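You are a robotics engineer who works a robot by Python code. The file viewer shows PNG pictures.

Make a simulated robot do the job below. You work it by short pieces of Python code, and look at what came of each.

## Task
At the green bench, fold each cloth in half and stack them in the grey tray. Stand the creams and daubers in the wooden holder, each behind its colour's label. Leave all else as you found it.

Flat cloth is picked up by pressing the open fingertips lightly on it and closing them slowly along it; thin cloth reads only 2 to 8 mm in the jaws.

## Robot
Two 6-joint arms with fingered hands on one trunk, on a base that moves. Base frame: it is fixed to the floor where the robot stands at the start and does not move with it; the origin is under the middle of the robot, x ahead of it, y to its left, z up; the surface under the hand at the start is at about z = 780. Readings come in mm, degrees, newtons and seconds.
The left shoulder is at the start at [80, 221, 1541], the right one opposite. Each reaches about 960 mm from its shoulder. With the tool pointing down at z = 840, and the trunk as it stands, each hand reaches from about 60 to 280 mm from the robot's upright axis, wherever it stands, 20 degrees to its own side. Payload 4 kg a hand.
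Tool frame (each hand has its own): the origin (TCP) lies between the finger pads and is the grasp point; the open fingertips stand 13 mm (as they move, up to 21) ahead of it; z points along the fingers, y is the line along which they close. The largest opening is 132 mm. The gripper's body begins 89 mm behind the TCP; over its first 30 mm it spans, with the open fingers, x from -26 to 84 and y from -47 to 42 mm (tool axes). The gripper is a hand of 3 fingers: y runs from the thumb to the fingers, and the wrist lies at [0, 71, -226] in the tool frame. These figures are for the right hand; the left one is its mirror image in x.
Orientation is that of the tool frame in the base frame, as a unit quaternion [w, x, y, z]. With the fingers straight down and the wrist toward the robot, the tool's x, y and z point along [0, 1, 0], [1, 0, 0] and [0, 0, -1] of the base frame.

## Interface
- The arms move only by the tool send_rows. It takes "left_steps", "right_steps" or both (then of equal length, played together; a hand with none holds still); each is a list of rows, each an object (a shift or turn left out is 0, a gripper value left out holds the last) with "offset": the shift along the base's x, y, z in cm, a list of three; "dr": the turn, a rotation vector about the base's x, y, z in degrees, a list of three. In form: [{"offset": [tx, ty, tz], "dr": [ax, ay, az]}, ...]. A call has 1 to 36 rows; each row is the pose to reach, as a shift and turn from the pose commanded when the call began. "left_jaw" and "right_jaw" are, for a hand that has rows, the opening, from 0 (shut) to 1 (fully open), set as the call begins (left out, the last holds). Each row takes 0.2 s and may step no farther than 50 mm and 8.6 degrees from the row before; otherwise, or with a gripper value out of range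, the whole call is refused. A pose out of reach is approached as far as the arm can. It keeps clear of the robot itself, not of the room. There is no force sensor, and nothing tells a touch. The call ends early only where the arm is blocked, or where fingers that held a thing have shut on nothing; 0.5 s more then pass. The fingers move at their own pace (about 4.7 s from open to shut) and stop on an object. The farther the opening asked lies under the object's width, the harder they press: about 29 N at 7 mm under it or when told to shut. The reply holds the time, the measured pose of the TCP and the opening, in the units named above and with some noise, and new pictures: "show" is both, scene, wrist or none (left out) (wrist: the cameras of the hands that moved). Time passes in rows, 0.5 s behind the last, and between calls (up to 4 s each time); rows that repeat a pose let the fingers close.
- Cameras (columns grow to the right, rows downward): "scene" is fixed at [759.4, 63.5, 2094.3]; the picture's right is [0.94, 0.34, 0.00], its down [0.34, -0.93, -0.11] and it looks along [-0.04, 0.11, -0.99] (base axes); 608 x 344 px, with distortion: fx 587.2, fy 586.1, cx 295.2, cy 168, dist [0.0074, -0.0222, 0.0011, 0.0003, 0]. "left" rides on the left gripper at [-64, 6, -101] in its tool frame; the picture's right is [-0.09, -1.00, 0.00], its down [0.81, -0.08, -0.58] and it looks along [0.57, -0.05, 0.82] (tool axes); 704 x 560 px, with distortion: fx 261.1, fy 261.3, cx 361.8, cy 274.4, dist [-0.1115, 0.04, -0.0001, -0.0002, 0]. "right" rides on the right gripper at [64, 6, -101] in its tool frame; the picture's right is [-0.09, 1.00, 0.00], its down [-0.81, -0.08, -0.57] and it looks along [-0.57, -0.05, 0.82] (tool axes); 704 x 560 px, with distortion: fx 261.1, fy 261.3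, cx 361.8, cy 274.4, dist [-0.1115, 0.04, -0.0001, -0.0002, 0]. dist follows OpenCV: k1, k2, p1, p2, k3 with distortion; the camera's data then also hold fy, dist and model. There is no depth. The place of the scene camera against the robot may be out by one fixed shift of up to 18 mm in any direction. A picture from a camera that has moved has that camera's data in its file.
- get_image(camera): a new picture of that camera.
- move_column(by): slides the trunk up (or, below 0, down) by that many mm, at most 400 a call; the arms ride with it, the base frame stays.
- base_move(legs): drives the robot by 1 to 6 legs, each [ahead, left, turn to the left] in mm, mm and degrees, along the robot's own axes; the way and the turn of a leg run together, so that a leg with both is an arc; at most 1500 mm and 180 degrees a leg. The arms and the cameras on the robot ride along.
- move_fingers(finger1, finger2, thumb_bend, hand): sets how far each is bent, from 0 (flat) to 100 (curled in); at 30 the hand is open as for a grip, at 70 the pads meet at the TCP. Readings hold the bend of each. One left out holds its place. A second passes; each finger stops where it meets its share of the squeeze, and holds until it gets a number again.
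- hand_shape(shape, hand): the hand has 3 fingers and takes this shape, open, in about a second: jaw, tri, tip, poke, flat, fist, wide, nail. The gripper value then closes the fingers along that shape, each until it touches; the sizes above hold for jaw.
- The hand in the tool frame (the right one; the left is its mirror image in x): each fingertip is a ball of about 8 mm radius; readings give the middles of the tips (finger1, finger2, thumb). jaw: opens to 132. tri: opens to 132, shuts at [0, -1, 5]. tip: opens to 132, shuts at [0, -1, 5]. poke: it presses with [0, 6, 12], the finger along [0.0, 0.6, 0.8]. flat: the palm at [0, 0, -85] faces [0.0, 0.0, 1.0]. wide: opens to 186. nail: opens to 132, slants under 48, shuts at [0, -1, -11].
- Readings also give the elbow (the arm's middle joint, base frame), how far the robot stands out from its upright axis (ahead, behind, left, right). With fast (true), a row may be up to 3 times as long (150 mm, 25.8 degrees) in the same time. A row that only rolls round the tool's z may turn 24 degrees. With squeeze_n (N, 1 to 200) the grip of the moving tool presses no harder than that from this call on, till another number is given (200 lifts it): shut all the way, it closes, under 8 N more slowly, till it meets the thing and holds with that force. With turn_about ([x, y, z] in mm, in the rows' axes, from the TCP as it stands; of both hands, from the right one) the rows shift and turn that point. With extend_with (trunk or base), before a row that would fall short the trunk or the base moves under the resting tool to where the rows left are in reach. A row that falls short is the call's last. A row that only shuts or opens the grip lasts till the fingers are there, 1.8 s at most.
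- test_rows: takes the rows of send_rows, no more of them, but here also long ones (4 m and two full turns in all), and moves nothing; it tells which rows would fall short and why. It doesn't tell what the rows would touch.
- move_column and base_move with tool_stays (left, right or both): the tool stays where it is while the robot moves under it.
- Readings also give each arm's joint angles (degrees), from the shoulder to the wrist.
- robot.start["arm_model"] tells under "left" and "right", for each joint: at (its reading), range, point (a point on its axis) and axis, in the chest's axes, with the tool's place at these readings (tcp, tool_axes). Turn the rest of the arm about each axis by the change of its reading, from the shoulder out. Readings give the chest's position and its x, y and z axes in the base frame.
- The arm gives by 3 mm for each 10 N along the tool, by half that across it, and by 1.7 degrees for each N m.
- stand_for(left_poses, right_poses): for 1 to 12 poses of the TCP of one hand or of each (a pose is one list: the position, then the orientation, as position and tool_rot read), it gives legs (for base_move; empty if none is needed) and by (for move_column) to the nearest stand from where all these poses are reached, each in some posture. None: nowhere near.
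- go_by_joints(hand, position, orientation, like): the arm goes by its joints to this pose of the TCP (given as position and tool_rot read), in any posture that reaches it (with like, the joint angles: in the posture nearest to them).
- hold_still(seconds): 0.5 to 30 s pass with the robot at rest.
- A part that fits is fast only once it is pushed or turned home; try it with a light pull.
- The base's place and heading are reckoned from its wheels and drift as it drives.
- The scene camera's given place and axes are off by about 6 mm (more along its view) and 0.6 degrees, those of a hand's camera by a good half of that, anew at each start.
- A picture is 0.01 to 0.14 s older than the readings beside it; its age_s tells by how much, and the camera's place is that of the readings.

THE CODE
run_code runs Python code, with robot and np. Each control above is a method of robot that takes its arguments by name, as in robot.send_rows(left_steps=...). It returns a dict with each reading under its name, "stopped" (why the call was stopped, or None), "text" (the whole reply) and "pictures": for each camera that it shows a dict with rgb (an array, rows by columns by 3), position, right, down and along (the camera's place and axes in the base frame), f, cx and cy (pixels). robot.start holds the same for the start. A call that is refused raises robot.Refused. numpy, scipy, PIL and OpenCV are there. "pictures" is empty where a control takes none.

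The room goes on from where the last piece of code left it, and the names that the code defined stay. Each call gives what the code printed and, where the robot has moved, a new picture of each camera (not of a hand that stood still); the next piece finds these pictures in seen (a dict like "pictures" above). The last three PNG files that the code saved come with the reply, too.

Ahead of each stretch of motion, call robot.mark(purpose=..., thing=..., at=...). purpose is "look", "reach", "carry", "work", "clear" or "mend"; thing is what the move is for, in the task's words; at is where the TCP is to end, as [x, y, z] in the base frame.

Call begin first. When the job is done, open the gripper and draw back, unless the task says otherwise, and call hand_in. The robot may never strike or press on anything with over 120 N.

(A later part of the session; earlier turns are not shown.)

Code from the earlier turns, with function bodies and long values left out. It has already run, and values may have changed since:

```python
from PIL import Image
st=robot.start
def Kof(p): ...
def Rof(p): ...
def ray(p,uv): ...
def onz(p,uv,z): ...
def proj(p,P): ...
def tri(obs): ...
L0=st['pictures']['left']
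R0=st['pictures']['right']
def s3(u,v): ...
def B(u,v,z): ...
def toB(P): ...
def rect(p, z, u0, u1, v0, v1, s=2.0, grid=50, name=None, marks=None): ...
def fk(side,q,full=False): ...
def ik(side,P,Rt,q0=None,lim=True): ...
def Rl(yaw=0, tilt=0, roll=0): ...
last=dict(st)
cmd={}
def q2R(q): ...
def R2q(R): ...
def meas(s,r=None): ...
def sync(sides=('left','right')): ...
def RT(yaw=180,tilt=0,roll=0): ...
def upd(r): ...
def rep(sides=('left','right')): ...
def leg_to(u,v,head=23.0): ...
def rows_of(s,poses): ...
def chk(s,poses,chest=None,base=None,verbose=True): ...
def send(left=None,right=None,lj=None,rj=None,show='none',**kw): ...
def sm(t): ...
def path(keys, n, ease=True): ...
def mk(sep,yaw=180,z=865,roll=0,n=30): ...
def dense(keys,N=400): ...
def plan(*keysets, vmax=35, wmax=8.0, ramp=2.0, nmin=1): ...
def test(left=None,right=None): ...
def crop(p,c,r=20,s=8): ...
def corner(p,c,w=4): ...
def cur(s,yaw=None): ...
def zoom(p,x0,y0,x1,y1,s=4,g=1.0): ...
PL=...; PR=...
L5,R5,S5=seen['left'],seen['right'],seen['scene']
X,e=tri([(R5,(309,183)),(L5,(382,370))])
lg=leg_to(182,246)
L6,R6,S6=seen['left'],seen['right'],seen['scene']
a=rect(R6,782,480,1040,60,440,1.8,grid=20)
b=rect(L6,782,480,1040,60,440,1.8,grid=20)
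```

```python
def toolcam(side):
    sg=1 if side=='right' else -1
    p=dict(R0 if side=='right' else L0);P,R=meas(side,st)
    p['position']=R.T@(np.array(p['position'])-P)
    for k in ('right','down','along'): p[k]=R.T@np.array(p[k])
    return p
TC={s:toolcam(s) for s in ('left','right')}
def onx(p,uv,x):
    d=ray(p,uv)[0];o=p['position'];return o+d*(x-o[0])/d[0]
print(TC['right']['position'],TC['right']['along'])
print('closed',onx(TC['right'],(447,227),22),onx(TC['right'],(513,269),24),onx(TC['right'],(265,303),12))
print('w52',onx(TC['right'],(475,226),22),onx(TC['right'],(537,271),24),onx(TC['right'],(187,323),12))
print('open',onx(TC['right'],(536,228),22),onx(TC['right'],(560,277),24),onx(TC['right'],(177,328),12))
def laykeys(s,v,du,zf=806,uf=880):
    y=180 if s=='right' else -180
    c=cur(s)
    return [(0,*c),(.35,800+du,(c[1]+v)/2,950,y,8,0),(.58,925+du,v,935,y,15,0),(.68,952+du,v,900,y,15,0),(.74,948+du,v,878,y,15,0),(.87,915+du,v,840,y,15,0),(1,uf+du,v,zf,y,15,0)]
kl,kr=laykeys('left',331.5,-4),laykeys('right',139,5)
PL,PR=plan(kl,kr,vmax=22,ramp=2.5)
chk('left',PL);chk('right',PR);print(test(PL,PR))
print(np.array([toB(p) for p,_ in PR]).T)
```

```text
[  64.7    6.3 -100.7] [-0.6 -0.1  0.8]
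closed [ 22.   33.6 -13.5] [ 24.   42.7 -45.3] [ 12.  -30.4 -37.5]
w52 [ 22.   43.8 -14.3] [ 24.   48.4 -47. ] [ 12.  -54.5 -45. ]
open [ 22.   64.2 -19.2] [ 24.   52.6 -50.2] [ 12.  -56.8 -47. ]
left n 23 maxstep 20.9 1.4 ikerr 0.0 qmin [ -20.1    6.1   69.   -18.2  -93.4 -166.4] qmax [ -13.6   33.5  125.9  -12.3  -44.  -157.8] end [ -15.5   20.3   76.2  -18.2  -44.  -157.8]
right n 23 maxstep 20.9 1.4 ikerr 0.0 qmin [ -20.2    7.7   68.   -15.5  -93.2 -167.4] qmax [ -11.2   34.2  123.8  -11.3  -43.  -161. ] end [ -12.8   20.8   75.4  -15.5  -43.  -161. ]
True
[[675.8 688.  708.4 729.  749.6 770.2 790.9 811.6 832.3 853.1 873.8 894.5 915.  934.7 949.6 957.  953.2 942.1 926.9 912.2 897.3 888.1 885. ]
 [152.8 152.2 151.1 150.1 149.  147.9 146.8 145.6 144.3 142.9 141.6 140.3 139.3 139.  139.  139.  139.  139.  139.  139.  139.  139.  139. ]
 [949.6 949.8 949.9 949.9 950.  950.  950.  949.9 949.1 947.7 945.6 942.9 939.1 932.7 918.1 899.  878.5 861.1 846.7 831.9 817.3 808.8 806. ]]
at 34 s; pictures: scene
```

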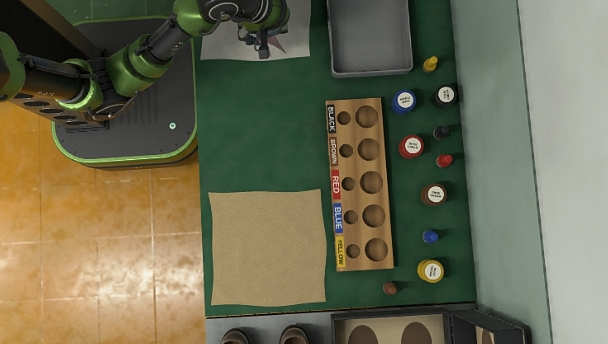

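```python
def k1(s,v,du,zt=880):
    y=180 if s=='right' else -180
    c=cur(s)
    return [(0,*c),(.45,800+du,(c[1]+v)/2,950,y,8,0),(.78,925+du,v,935,y,15,0),(.92,952+du,v,zt+20,y,15,0),(1,950+du,v,zt,y,15,0)]
PL,PR=plan(k1('left',331.5,-4),k1('right',139,5),vmax=24,ramp=2.5)
robot.mark(purpose='carry',thing='pink cloth',at=[float(a) for a in B(885,139,806)])
r=send(PL,PR);rep()
```

```text
t 38.2 stopped None base [178.6 243.1] 23.1 chest z 1342.6
  left [946.3 330.3 880. ] err [ 0.3 -1.2  0. ] rot err [-0.  -0.   0.3] w 2.4 bend [69.0, 69.0, 71.0] q [ -13.9   32.    70.6  -15.2  -49.2 -161.8]
  right [954.3 138.  879.8] err [-0.7 -1.  -0.2] rot err [-0.1  0.   0. ] w 6.3 bend [63.0, 64.0, 70.0] q [ -11.3   32.3   70.   -12.7  -48.4 -165.1]
at 38 s; pictures: scene, right, left
```

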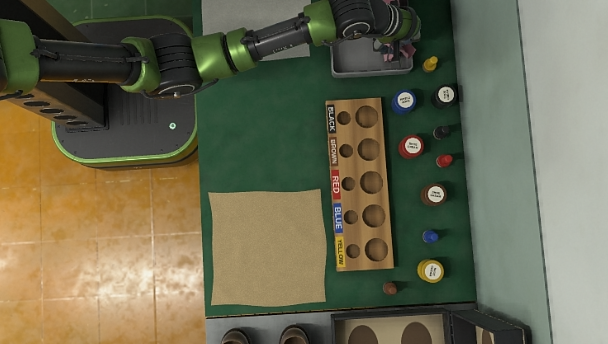

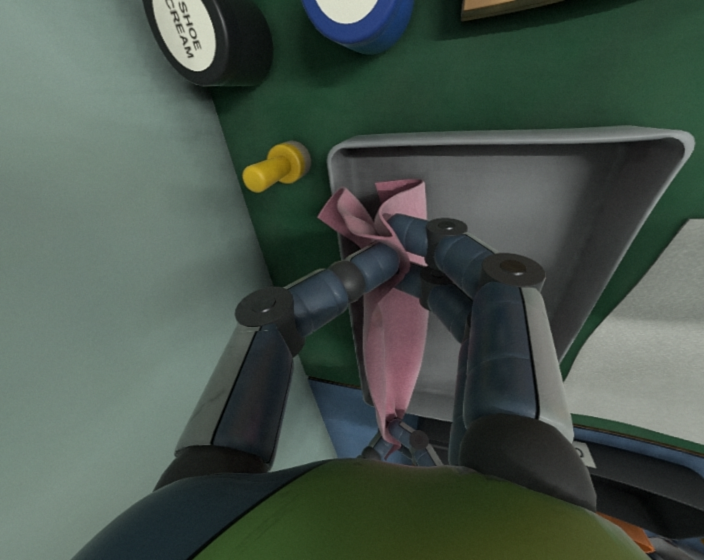

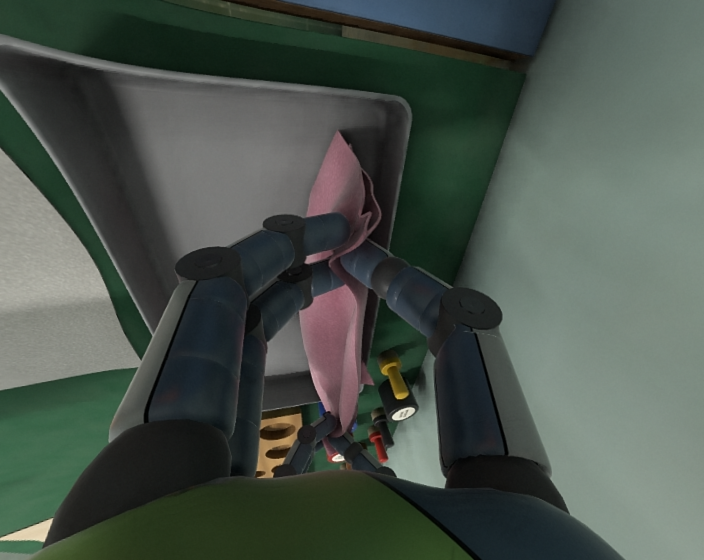

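```python
L7,R7=seen['left'],seen['right']
Image.fromarray(np.hstack([zoom(L7,280,110,420,450,3,.6),zoom(R7,300,130,460,470,3,.6)])).save('a.png')
print(toB(onz(L7,(339,131),785)),toB(onz(L7,(308,200),785)),toB(onz(R7,(376,184),785)),toB(onz(R7,(425,181),790)),toB(onz(R7,(427,270),785)))
X,e=tri([(R7,(317,216)),(L7,(374,384))]);print(toB(X),e)
```

```text
[950.9 374.3 785. ] [930.1 325.8 785. ] [967.8 129.9 785. ] [931.8 126.5 790. ] [927.2 204.1 785. ]
[995.  136.1 831. ] [2.1342731212984, 2.1342731212980888]
at 38 s; pictures: a.png
```

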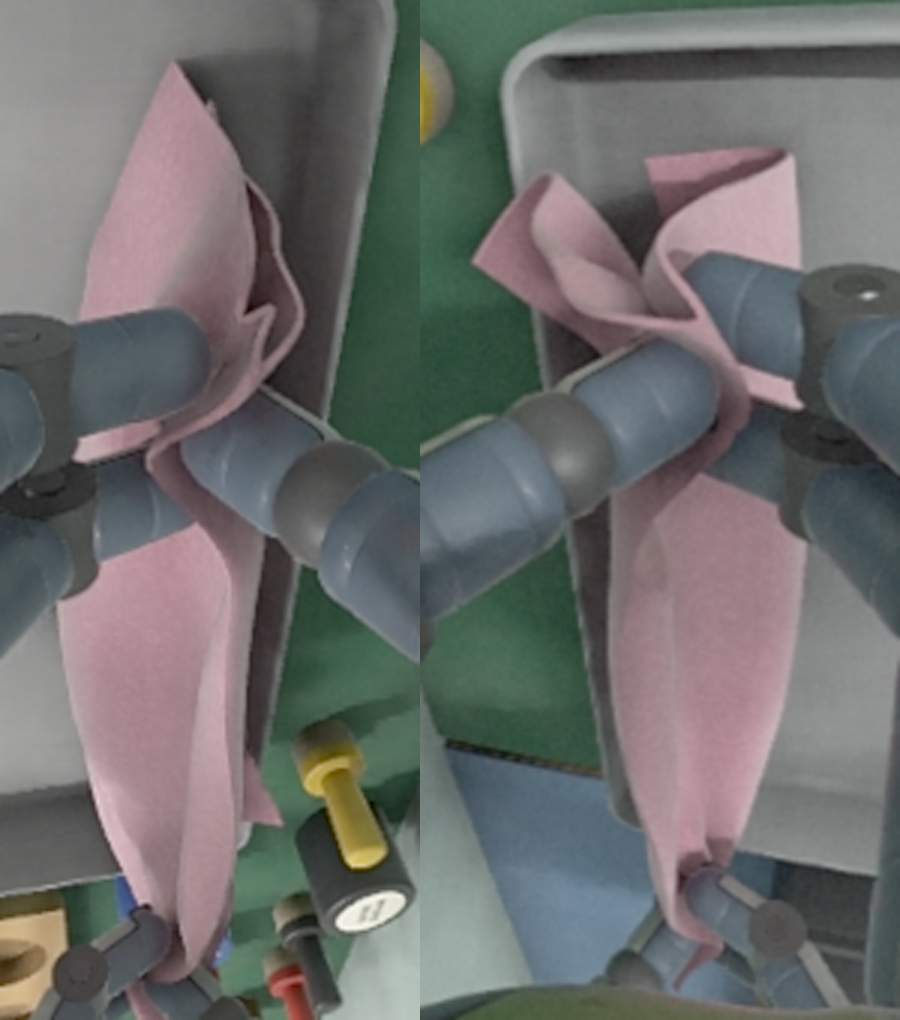

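```python
def k2(s,v,du,zf=806,uf=878):
    y=180 if s=='right' else -180
    return [(0,*cur(s)),(.5,910+du,v,845,y,15,0),(1,uf+du,v,zf,y,15,0)]
PL,PR=plan(k2('left',333,-4,804),k2('right',139,3,807),vmax=15,ramp=2)
r=send(PL,PR);rep()
```

```text
t 41.9 stopped None base [178.6 243.1] 23.1 chest z 1342.6
  left [873.6 331.9 804.7] err [-0.4 -1.1  0.7] rot err [-0.  -0.   0.3] w 2.4 bend [69.0, 69.0, 71.0] q [ -15.6   19.1   78.1  -18.5  -44.6 -157.4]
  right [880.1 137.9 807.4] err [-0.9 -1.1  0.4] rot err [-0.1  0.   0. ] w 6.3 bend [63.0, 64.0, 70.0] q [ -12.9   19.2   78.4  -15.4  -44.3 -161.4]
at 42 s; pictures: scene, right, left
```

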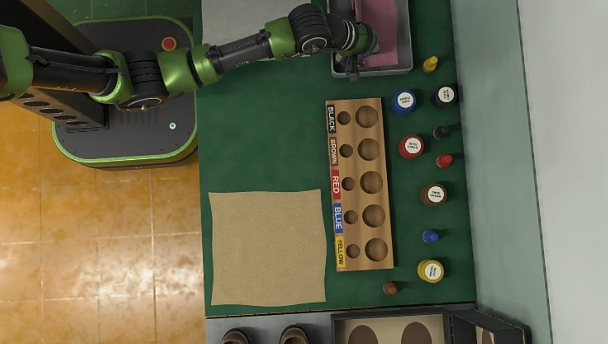

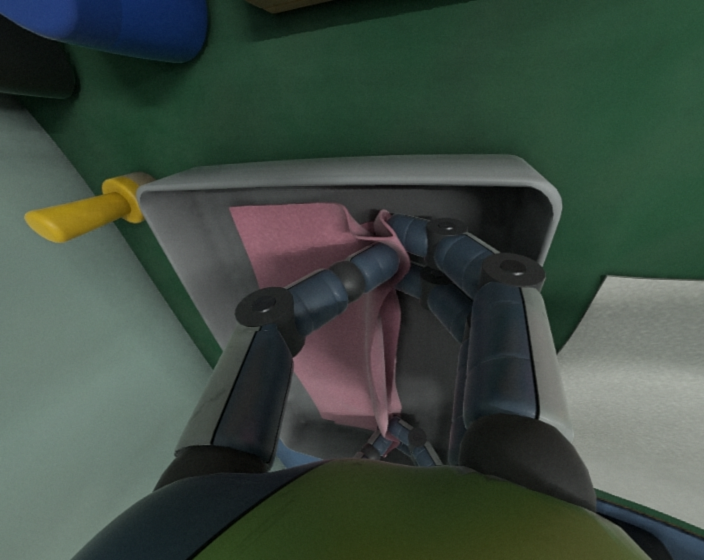

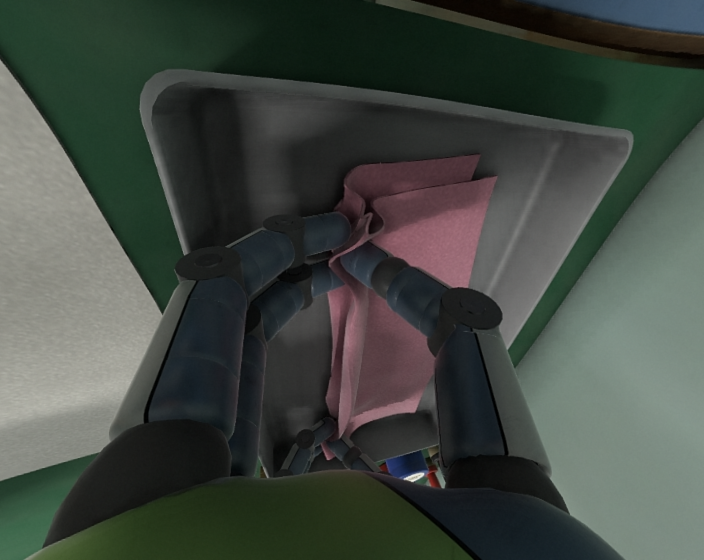

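```python
robot.mark(purpose='clear',thing='pink cloth',at=[float(a) for a in B(850,139,860)])
def k3(s):
    c=np.array(cur(s))
    return [(0,*c),(.35,*(c+[-8,0,11,0,0,0])),(.65,*(c+[-20,0,28,0,-1,0])),(1,*(c+[-32,0,58,0,-3,0]))]
PL,PR=plan(k3('left'),k3('right'),vmax=12,ramp=1.5)
PL=[cmd['left']]*5+PL;PR=[cmd['right']]*5+PR
r=send(PL,PR,lj=28/132,rj=28/132);rep()
```

```text
t 46.0 stopped None base [178.6 243.1] 23.1 chest z 1342.6
  left [841.7 331.9 862.6] err [-0.3 -1.1  0.6] rot err [ 0.1 -0.3  0.2] w 27.6 bend [61.0, 61.0, 62.0] q [ -16.4   16.9   91.9  -15.4  -58.6 -161.7]
  right [848.4 137.8 865.2] err [-0.6 -1.2  0.2] rot err [ 0.1 -0.  -0. ] w 28.0 bend [61.0, 62.0, 61.0] q [ -13.4   17.1   92.2  -12.5  -58.4 -165. ]
at 46 s; pictures: scene, right, left
```

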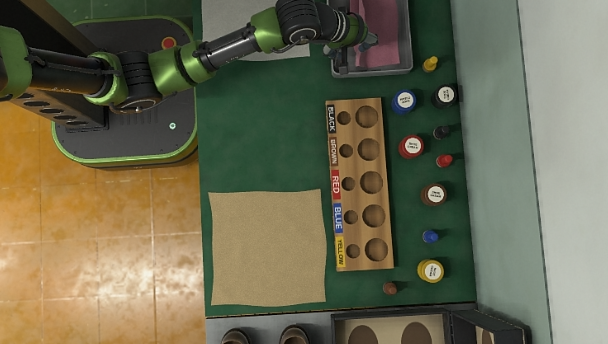

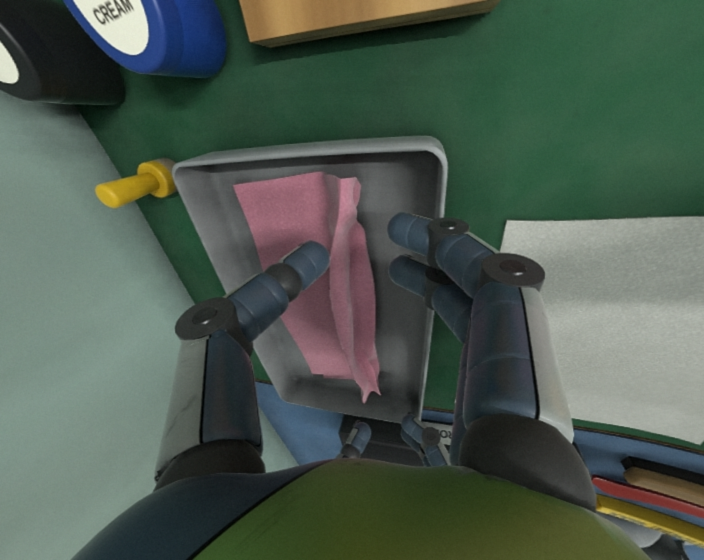

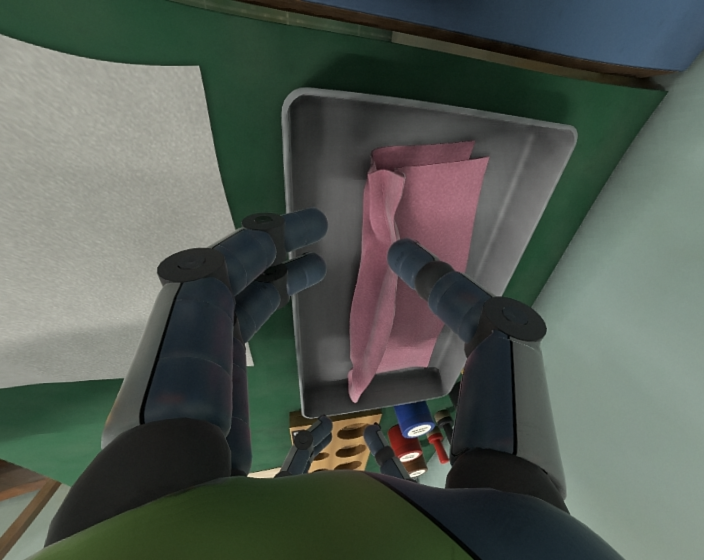

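```python
L8,R8,S8=seen['left'],seen['right'],seen['scene']
Image.fromarray(np.hstack([zoom(L8,330,120,510,420,3.5,.7),zoom(R8,220,130,400,430,3.5,.7)])).save('a.png')
a=rect(R8,786,790,1010,80,420,2.4,grid=20);b=rect(L8,786,790,1010,80,420,2.4,grid=20)
Image.fromarray(np.hstack([b,a])).save('b.png')
Image.fromarray(zoom(S8,320,0,430,90,8,.7)).save('c.png')
```

```text
at 46 s; pictures: a.png, b.png, c.png
```

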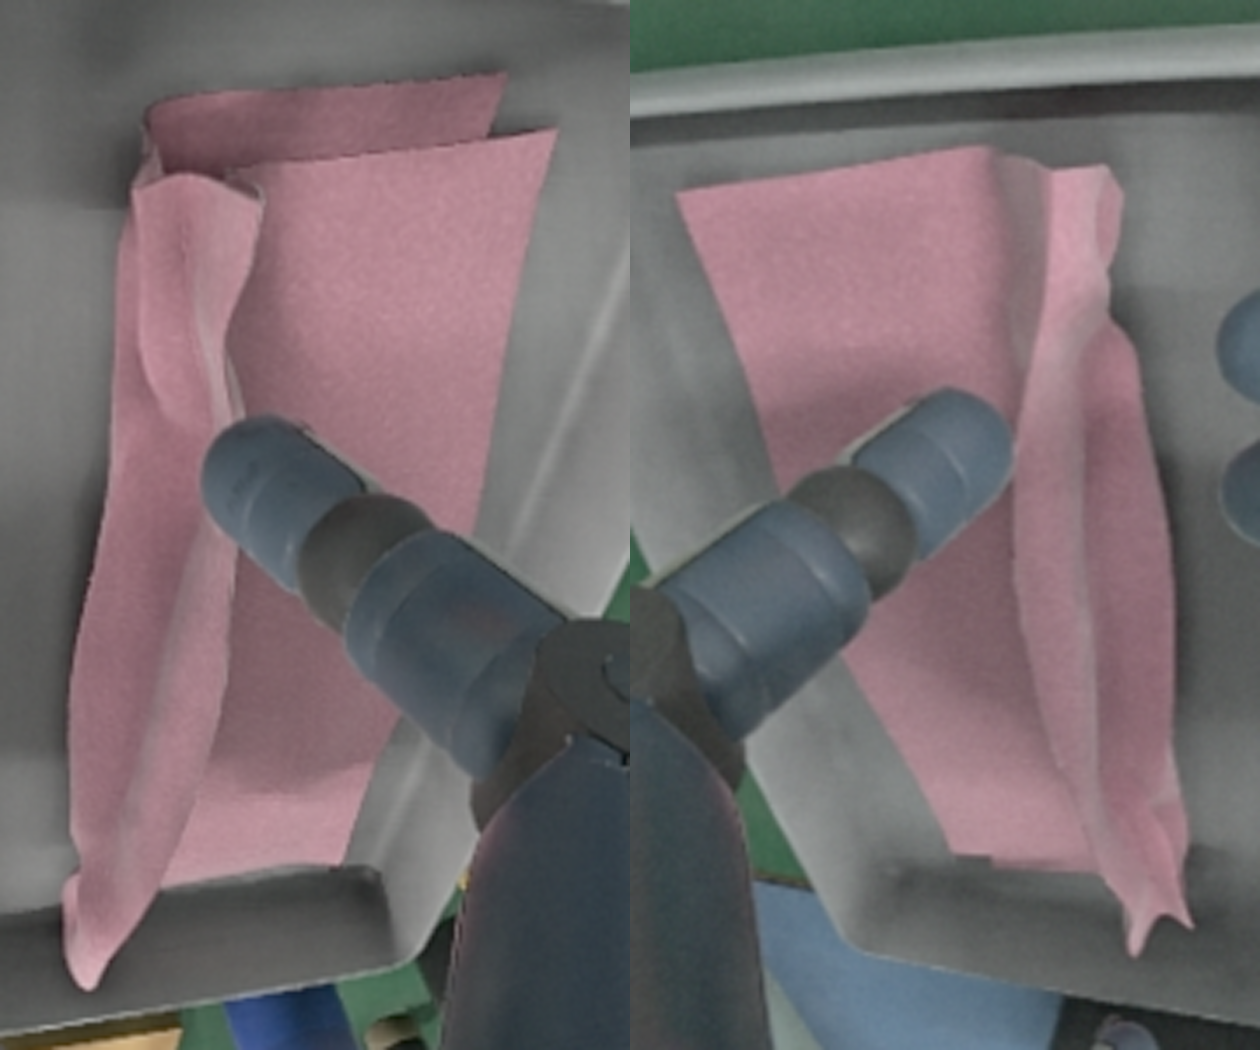

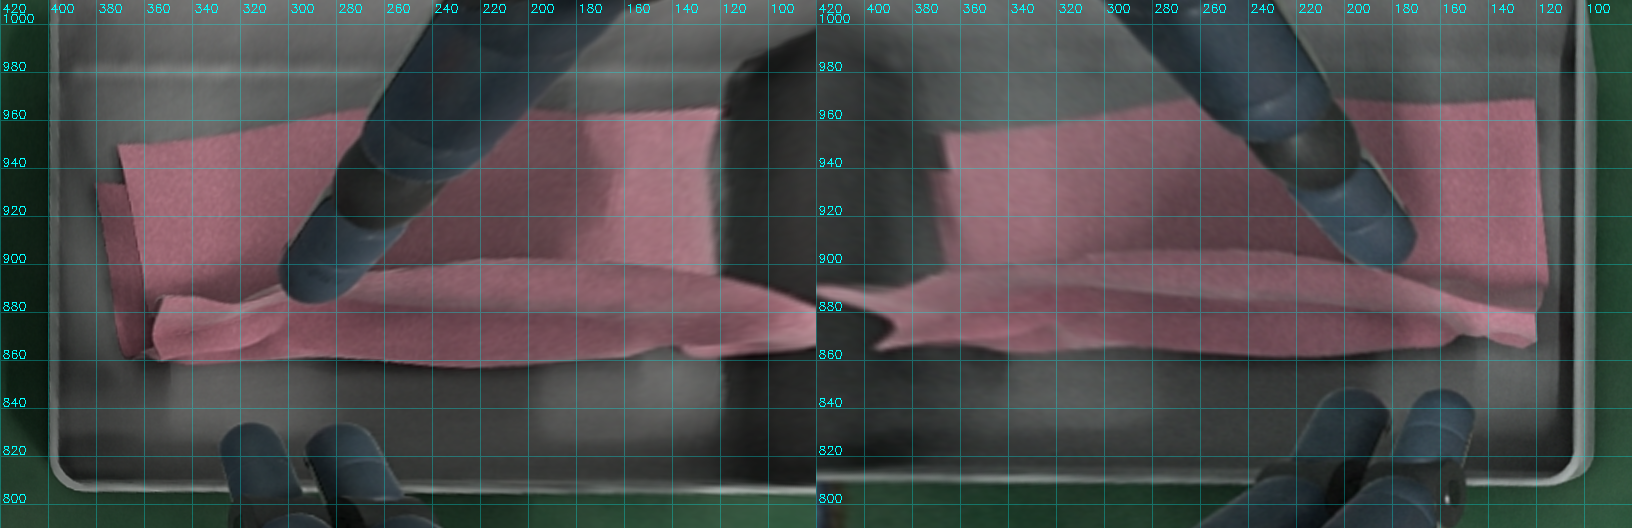

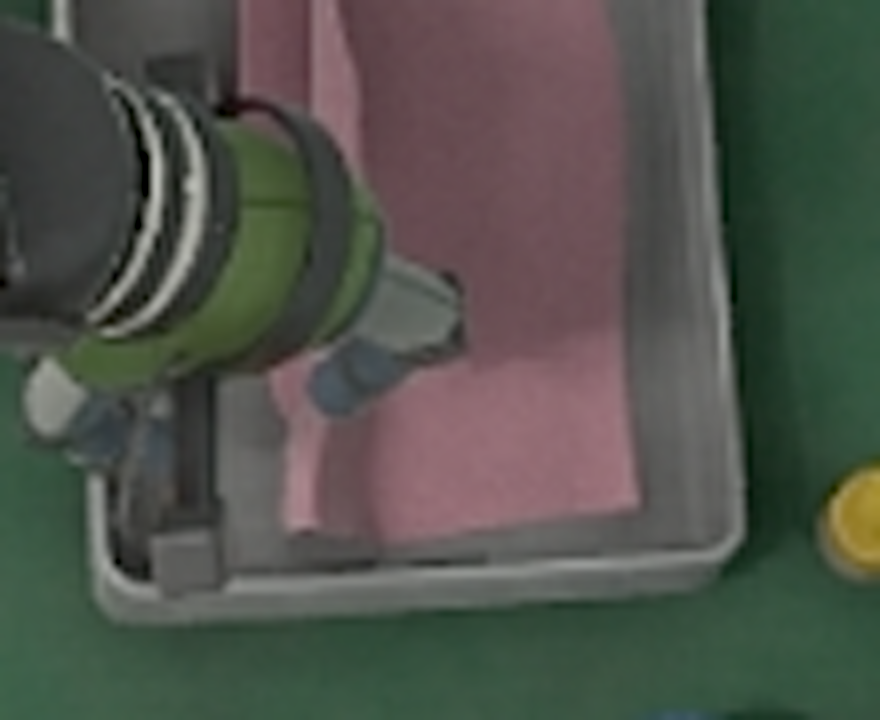

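```python
def ksm(s,v,dz=0,du=0):
    y=180 if s=='right' else -180
    return [(0,*cur(s)),(.25,925+du,v,856+dz,y,7,0),(.36,942+du,v,838+dz,y,5,0),(.46,938+du,v,822+dz,y,5,0),(.62,917+du,v,819+dz,y,5,0),(.82,892+du,v,812+dz,y,5,0),(1,870+du,v,804+dz,y,5,0)]
PL,PR=plan(ksm('left',322),ksm('right',164),vmax=16,ramp=1.5)
chk('left',PL);chk('right',PR)
if test(PL,PR):
    robot.mark(purpose='work',thing='pink cloth',at=[float(a) for a in PR[-1][0]])
    r=send(PL,PR);rep()
```

```text
left n 14 maxstep 15.6 1.4 ikerr 0.0 qmin [ -15.8   18.5   52.9  -14.4  -58.1 -162.6] qmax [ -13.7   39.3   89.5  -12.5  -47.7 -160.9] end [ -15.5   25.7   70.9  -13.4  -53.3 -160.9]
right n 14 maxstep 15.6 1.4 ikerr 0.0 qmin [ -15.    18.8   53.5  -13.3  -58.1 -164.6] qmax [ -13.2   39.    89.5  -12.3  -47.9 -161.2] end [ -15.    25.4   71.3  -13.3  -53.5 -161.2]
t 49.7 stopped None base [178.6 243.1] 23.1 chest z 1342.6
  left [869.8 320.5 805. ] err [-0.2 -1.5  1. ] rot err [-0.2 -0.1  0.2] w 27.3 bend [61.0, 62.0, 62.0] q [ -15.8   25.    72.5  -13.7  -54.  -160.4]
  right [869.1 163.2 804.5] err [-0.9 -0.8  0.5] rot err [-0.1 -0.1  0. ] w 28.0 bend [61.0, 62.0, 61.0] q [ -15.    24.4   73.3  -13.2  -54.2 -161.5]
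at 50 s; pictures: scene, right, left
```

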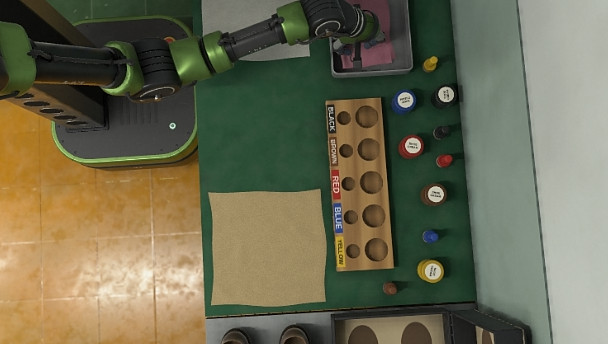

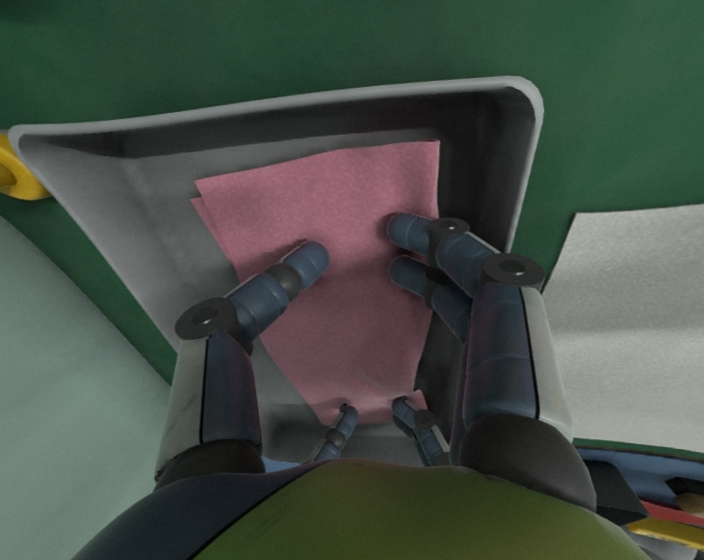

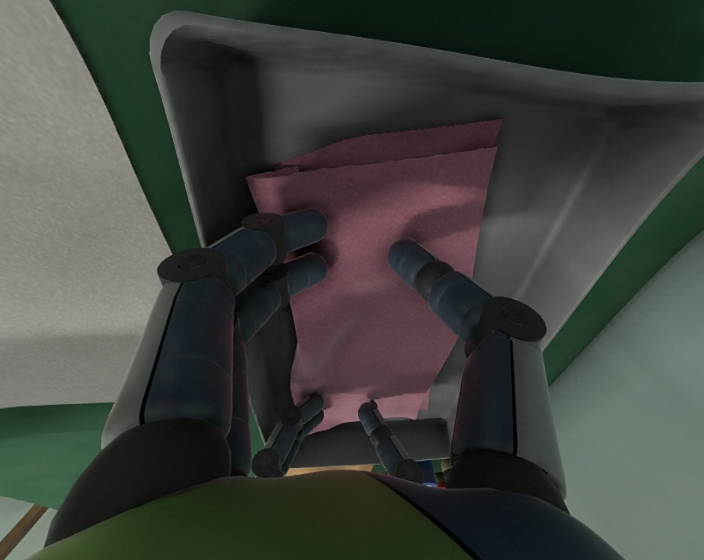

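```python
def kw_(s,v):
    y=180 if s=='right' else -180;c=np.array(cur(s))
    return [(0,*c),(.2,c[0]+2,c[1],845,y,4,0),(.4,c[0]-45,c[1]*.8+v*.2,868,y,3,0),(.8,670,v,858,y,-1,0),(1,640,v,830,y,-1.5,0)]
PL,PR=plan(kw_('left',372),kw_('right',180),vmax=32,ramp=2)
chk('left',PL);chk('right',PR)
if test(PL,PR):
    robot.mark(purpose='reach',thing='white cloth',at=[float(a) for a in B(640,180,795)])
    r=send(PL,PR,lj=42/132,rj=42/132,show='wrist');rep()
    L9,R9=r['pictures']['left'],r['pictures']['right']
    a=rect(R9,782,490,1000,90,430,2.0,grid=20);b=rect(L9,782,490,1000,90,430,2.0,grid=20)
    Image.fromarray(np.hstack([b,a])).save('b.png')
```

```text
left n 12 maxstep 30.0 0.8 ikerr 0.0 qmin [ -16.5   -6.    71.8  -13.2  -78.1 -166.4] qmax [ -14.9   26.6  118.2   -9.5  -54.6 -161.3] end [ -16.5   -6.   117.8  -10.5  -74.6 -164.2]
right n 12 maxstep 29.6 0.8 ikerr 0.0 qmin [ -26.3   -2.7   72.3  -16.5  -79.7 -163.6] qmax [ -14.9   26.4  114.7  -11.7  -54.8 -154.9] end [ -26.3   -2.7  114.3  -16.5  -76.8 -154.9]
t 52.8 stopped None base [178.6 243.1] 23.1 chest z 1342.6
  left [639.4 371.  830.4] err [-0.6 -1.   0.4] rot err [-0.1 -0.2  0.3] w 40.9 bend [57.0, 57.0, 57.0] q [ -17.1   -6.5  118.4  -11.1  -74.6 -163.4]
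  right [639.3 179.3 830.7] err [-0.7 -0.7  0.7] rot err [ 0.  -0.1  0. ] w 41.3 bend [57.0, 57.0, 57.0] q [ -26.3   -3.3  115.2  -16.6  -76.8 -154.9]
at 53 s; pictures: scene, right, left, b.png
```

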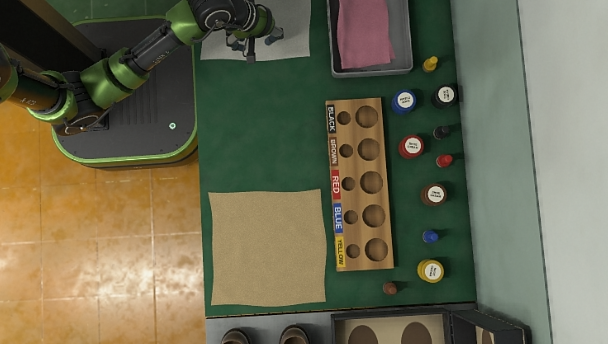

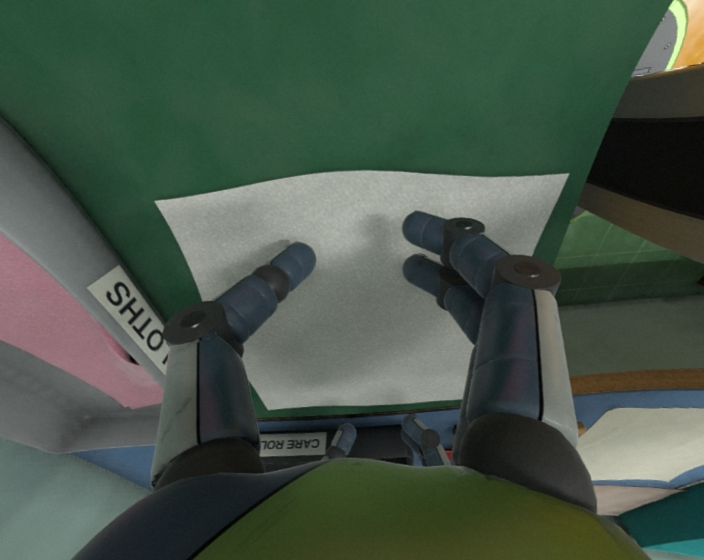

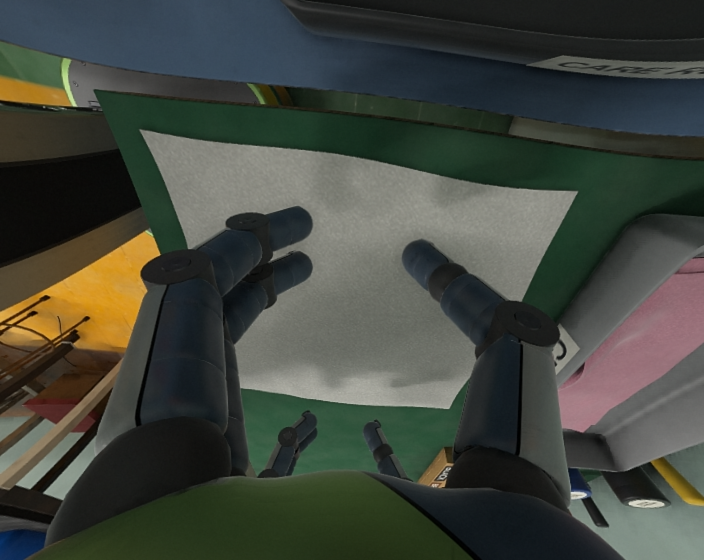

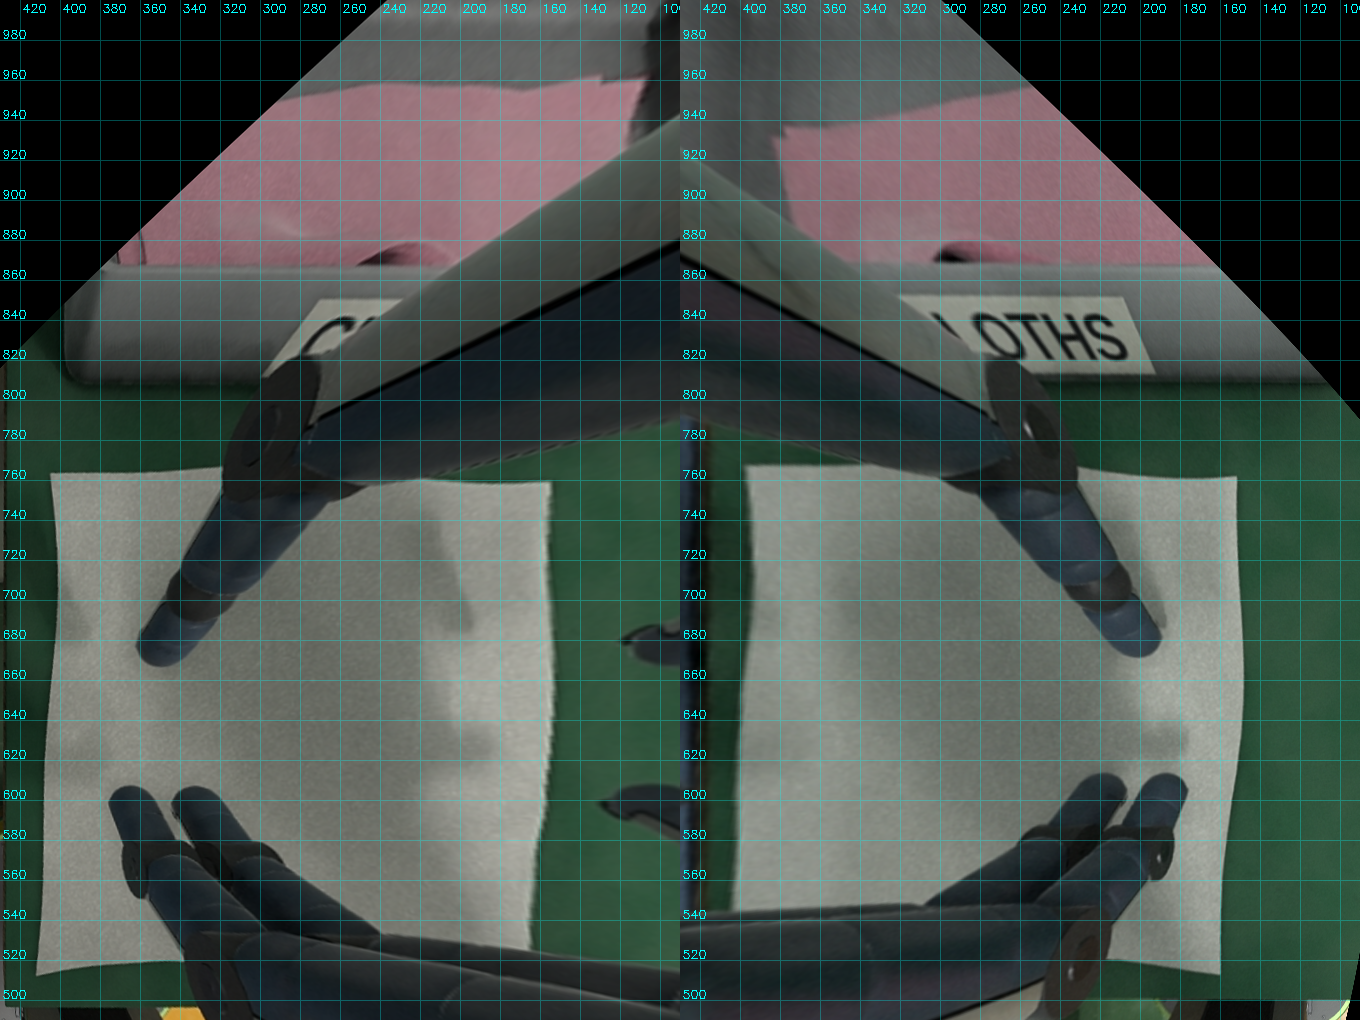

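```python
def touch(uL,vL,uR,vR,zL=793.8,zR=794.8):
    PL,PR=plan([(0,*cur('left')),(1,uL,vL,zL+4,-180,-1.5,0)],[(0,*cur('right')),(1,uR,vR,zR+4,180,-1.5,0)],vmax=14,ramp=1)
    for d in (1.5,0):
        PL.append((B(uL,vL,zL+d),RT(-180,-1.5)));PR.append((B(uR,vR,zR+d),RT(180,-1.5)))
    r=send(PL,PR);rep();return r
touch(641,373,639.5,180)
robot.mark(purpose='work',thing='white cloth',at=[float(a) for a in cmd['right'][0]])
r=send([cmd['left']]*8,[cmd['right']]*8,lj=0,rj=0);rep();print(last['left_fingertips'],last['right_fingertips'])
```

```text
t 54.3 stopped None base [178.6 243.1] 23.1 chest z 1342.8
  left [640.2 372.2 795.5] err [-0.8 -0.8  1.7] rot err [ 0.  -0.3  0.3] w 40.9 bend [57.0, 57.0, 57.0] q [ -16.8   -7.6  113.5  -11.3  -68.6 -162.4]
  right [638.9 179.3 797.1] err [-0.6 -0.7  2.3] rot err [ 0.  -0.3  0. ] w 41.6 bend [57.0, 57.0, 57.0] q [ -26.3   -4.5  110.7  -17.2  -71.1 -153.1]
STOPPED stopped in row 1 (left hand): the held thing left the tool; the commanded pose is now the measured one
time: 57.7
left_position: [444.4, 593.1, 795.8]
left_tool_rot: [0.009, 0.835, -0.55, -0.006]
left_width: 0.0
left_shape: jaw
left_bend: [72.0, 72.0, 70.0]
left_fingertips: [[-11.4, 2.9, 6.3], [11.9, 0.5, 5.6], [0.0, -8.7, 5.8]]
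left_joint angles: [-16.8, -7.5, 0.0, 113.4, -11.3, -68.8, -162.5]
left_elbow: [46.0, 529.0, 966.1]
right_position: [518.0, 415.0, 797.1]
right_tool_rot: [0.01, 0.834, -0.552, -0.007]
right_width: 0.0
right_shape: jaw
right_bend: [73.0, 72.0, 69.0]
right_fingertips: [[12.3, 0.1, 4.1], [-12.0, 2.7, 6.3], [0.1, -10.5, 4.2]]
right_joint angles: [-26.3, -4.4, 0.0, 110.6, -17.0, -71.3, -153.2]
right_elbow: [236.0, 131.0, 966.0]
left joints allow a turn about the tool's z of: [0.0, -80.0]
right joints allow a turn about the tool's z of: [80.0, -10.0]
trunk travel left (down, up): [-595.0, 245.0]
robot x, y, heading: [69.4, 293.5, 23.1]
stands out: [520.0, 290.0, 310.0, 320.0]
chest position: [71.2, 296.8, 1342.6]
chest axes: [[0.9197, 0.3927, -0.0011], [-0.3927, 0.9197, -0.0001], [0.001, 0.0005, 1.0]]
stopped in row 1 (left hand): the held thing left the tool; the commanded pose is now the measured one
t 57.7 stopped stopped in row 1 (left hand): the held thing left the tool; the commanded pose is now the measured one base [178.6 243.1] 23.1 chest z 1342.6
  left [640.8 372.3 795.8] err [-0.2 -0.7  2. ] rot err [ 0.  -0.3  0.3] w 0.0 bend [72.0, 72.0, 70.0] q [ -16.8   -7.5  113.4  -11.3  -68.8 -162.5]
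  right [639.  179.6 797.1] err [-0.5 -0.4  2.3] rot err [ 0.  -0.1  0. ] w 0.0 bend [73.0, 72.0, 69.0] q [ -26.3   -4.4  110.6  -17.   -71.3 -153.2]
[[-11.4, 2.9, 6.3], [11.9, 0.5, 5.6], [0.0, -8.7, 5.8]] [[12.3, 0.1, 4.1], [-12.0, 2.7, 6.3], [0.1, -10.5, 4.2]]
at 58 s; pictures: scene, right, left
```

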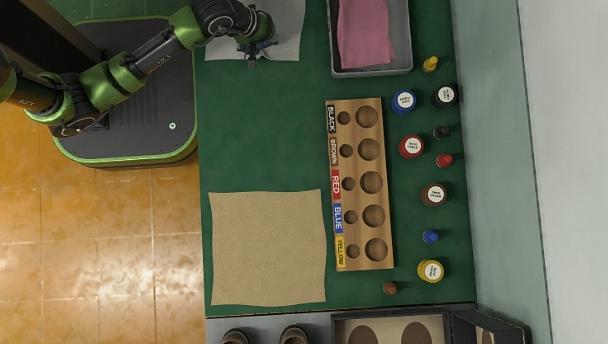

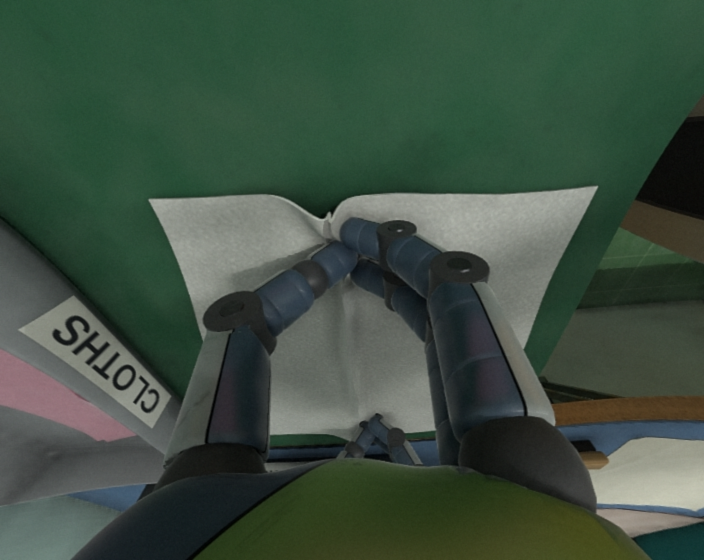

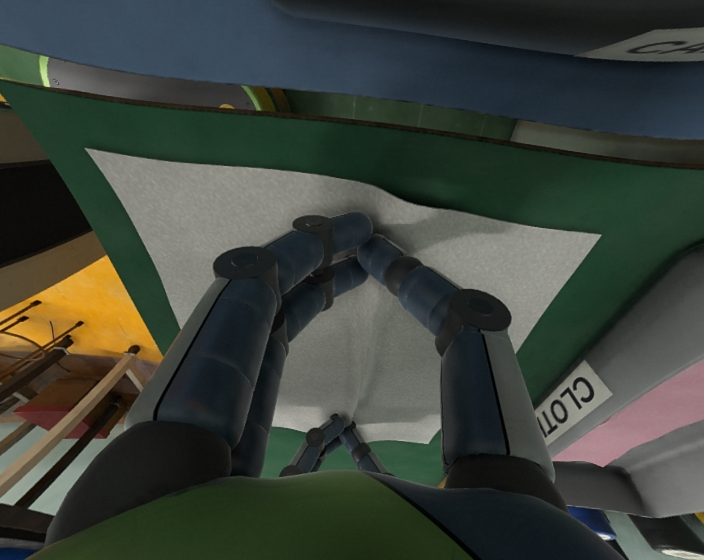

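```python
La,Ra=seen['left'],seen['right']
a=rect(Ra,782,490,800,120,430,2.6,grid=20);b=rect(La,782,490,800,120,430,2.6,grid=20)
Image.fromarray(np.hstack([b,a])).save('b.png')
Image.fromarray(np.hstack([zoom(La,290,160,470,340,4,.7),zoom(Ra,250,160,430,340,4,.7)])).save('a.png')
Image.fromarray(np.hstack([zoom(Ra,320,370,420,470,7,.7),zoom(La,295,370,395,470,7,.7)])).save('c.png')
print([toB(onz(La,uv,782)) for uv in ((85,149),(601,235))],[toB(onz(Ra,uv,782)) for uv in ((597,186),(149,199))])
```

```text
[array([515. , 408.7, 782. ]), array([760.7, 394.1, 782. ])] [array([523.7, 157.7, 782. ]), array([735.4, 143.2, 782. ])]
at 58 s; pictures: b.png, a.png, c.png
```

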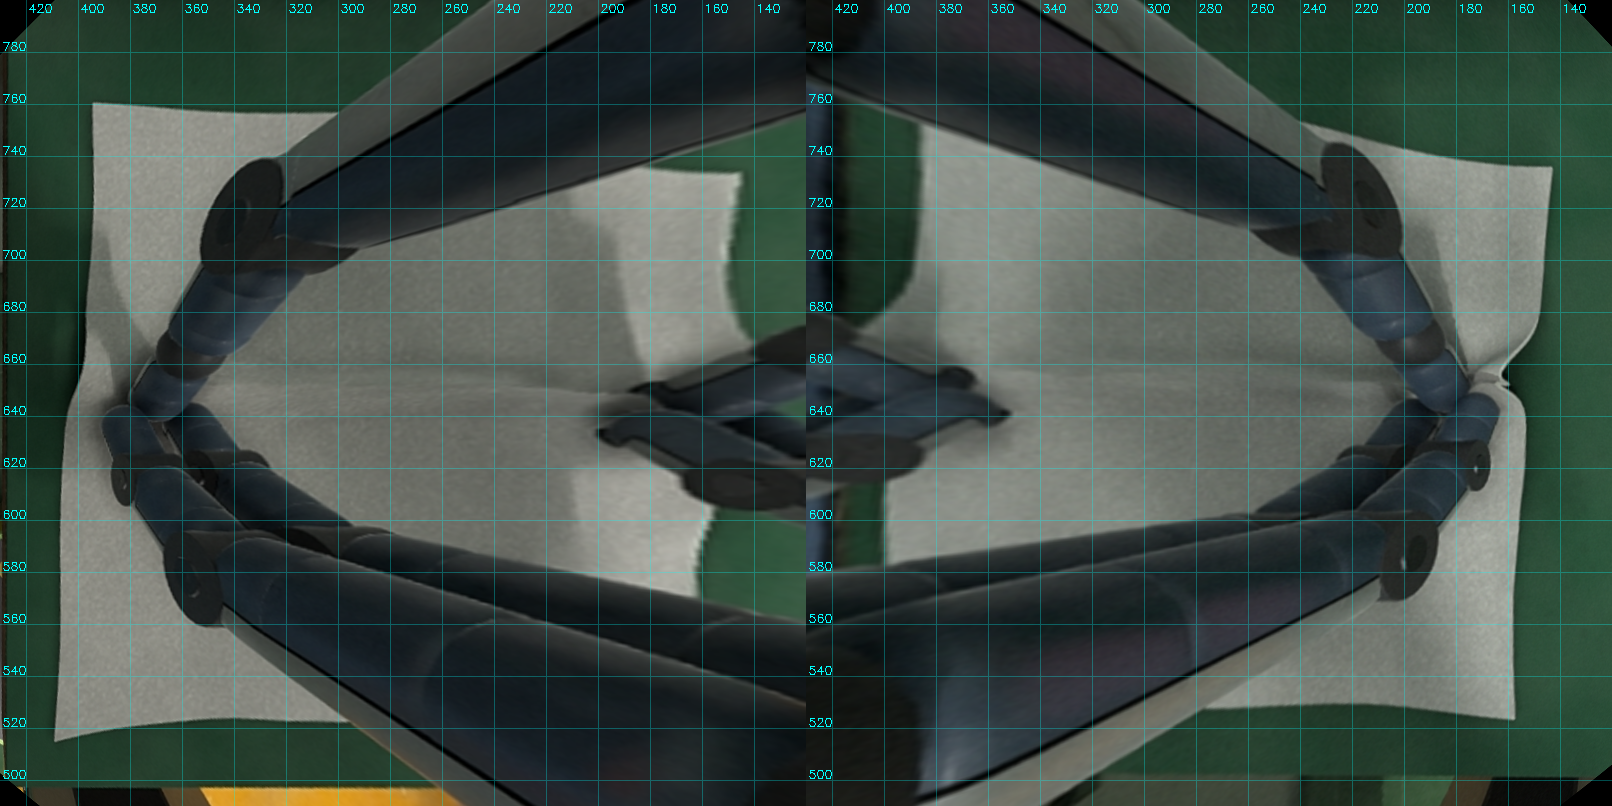

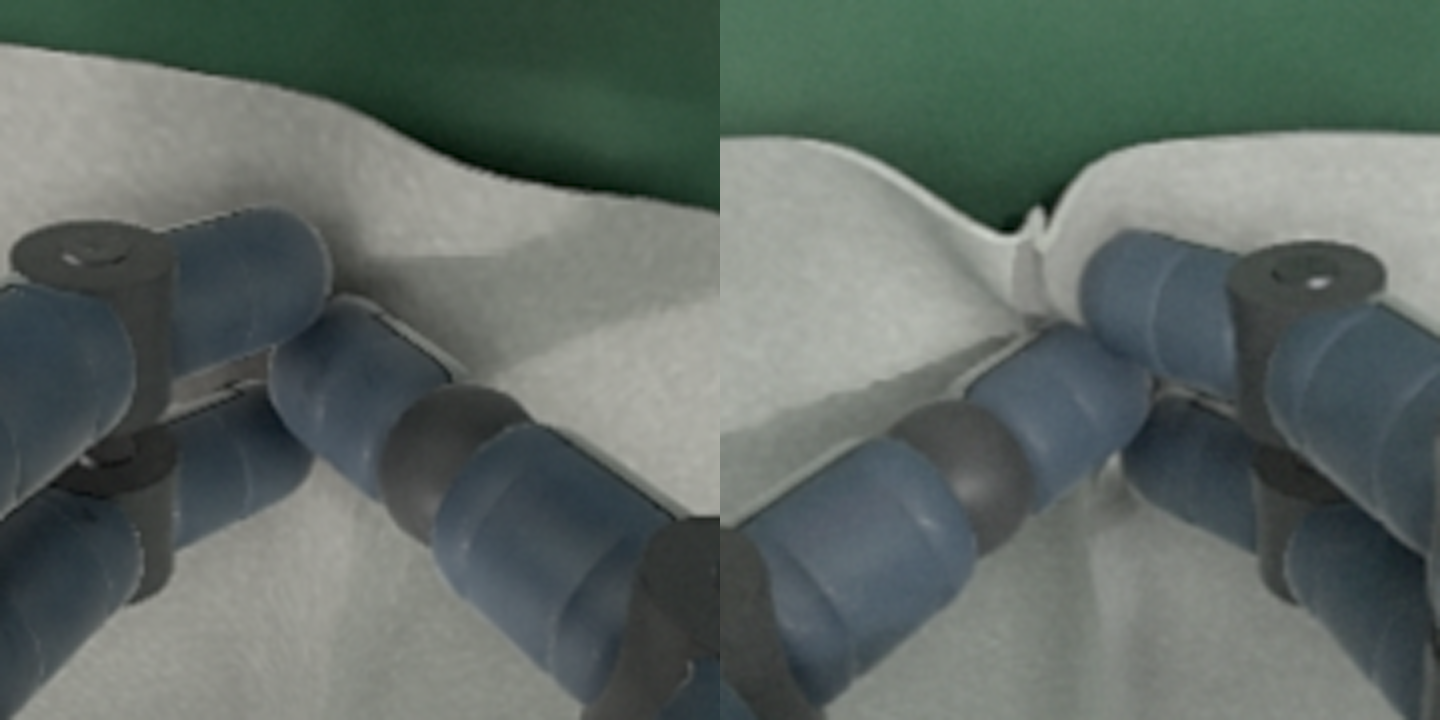

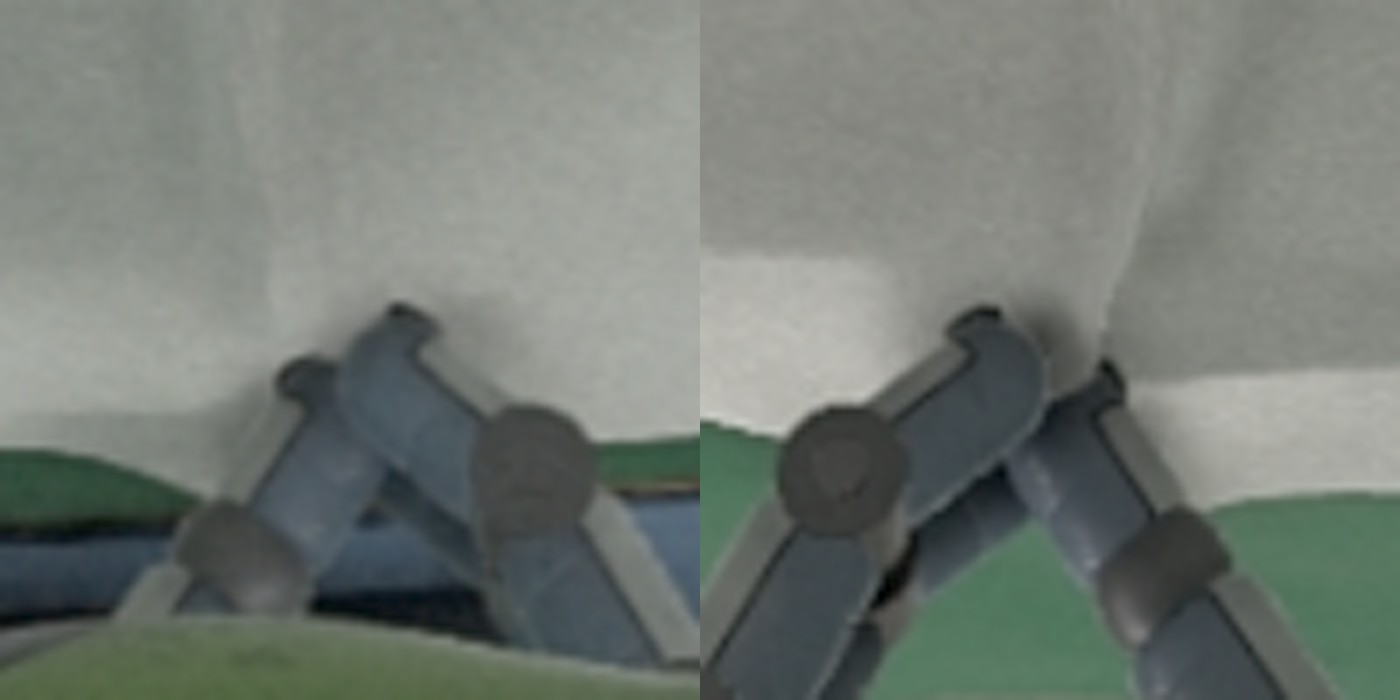

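```python
sync()
robot.mark(purpose='mend',thing='white cloth',at=[float(a) for a in B(634,178,795)])
zs=[800,806,810,812,812,812,812,811,809,806,803,800,797.5,795.5,794.3]
PL=[(B(640,370,z),RT(-180,-.7)) for z in zs];PR=[(B(639-5*min(1,i/6),179,z+1),RT(180,-.7)) for i,z in enumerate(zs)]
r=send(PL,PR,lj=85/132,rj=62/132);rep();print(last['left_fingertips'],last['right_fingertips'])
```

```text
t 61.2 stopped None base [178.6 243.1] 23.1 chest z 1342.7
  left [639.6 369.9 794.5] err [-0.4 -0.1  0.2] rot err [-0.1 -0.1  0.3] w 85.0 bend [44.0, 44.0, 44.0] q [ -17.4   -8.   113.5  -11.9  -67.9 -161.7]
  right [633.8 178.9 796.7] err [-0.2 -0.1  1.4] rot err [ 0.  -0.1 -0.2] w 62.3 bend [51.0, 51.0, 51.0] q [ -26.8   -5.6  111.6  -17.8  -70.6 -152.5]
[[-11.2, 49.3, 6.3], [11.7, 50.4, 4.5], [-0.3, -51.8, 4.3]] [[12.2, 39.1, 4.5], [-12.2, 39.0, 5.9], [-0.7, -40.5, 4.5]]
at 61 s; pictures: scene, right, left
```

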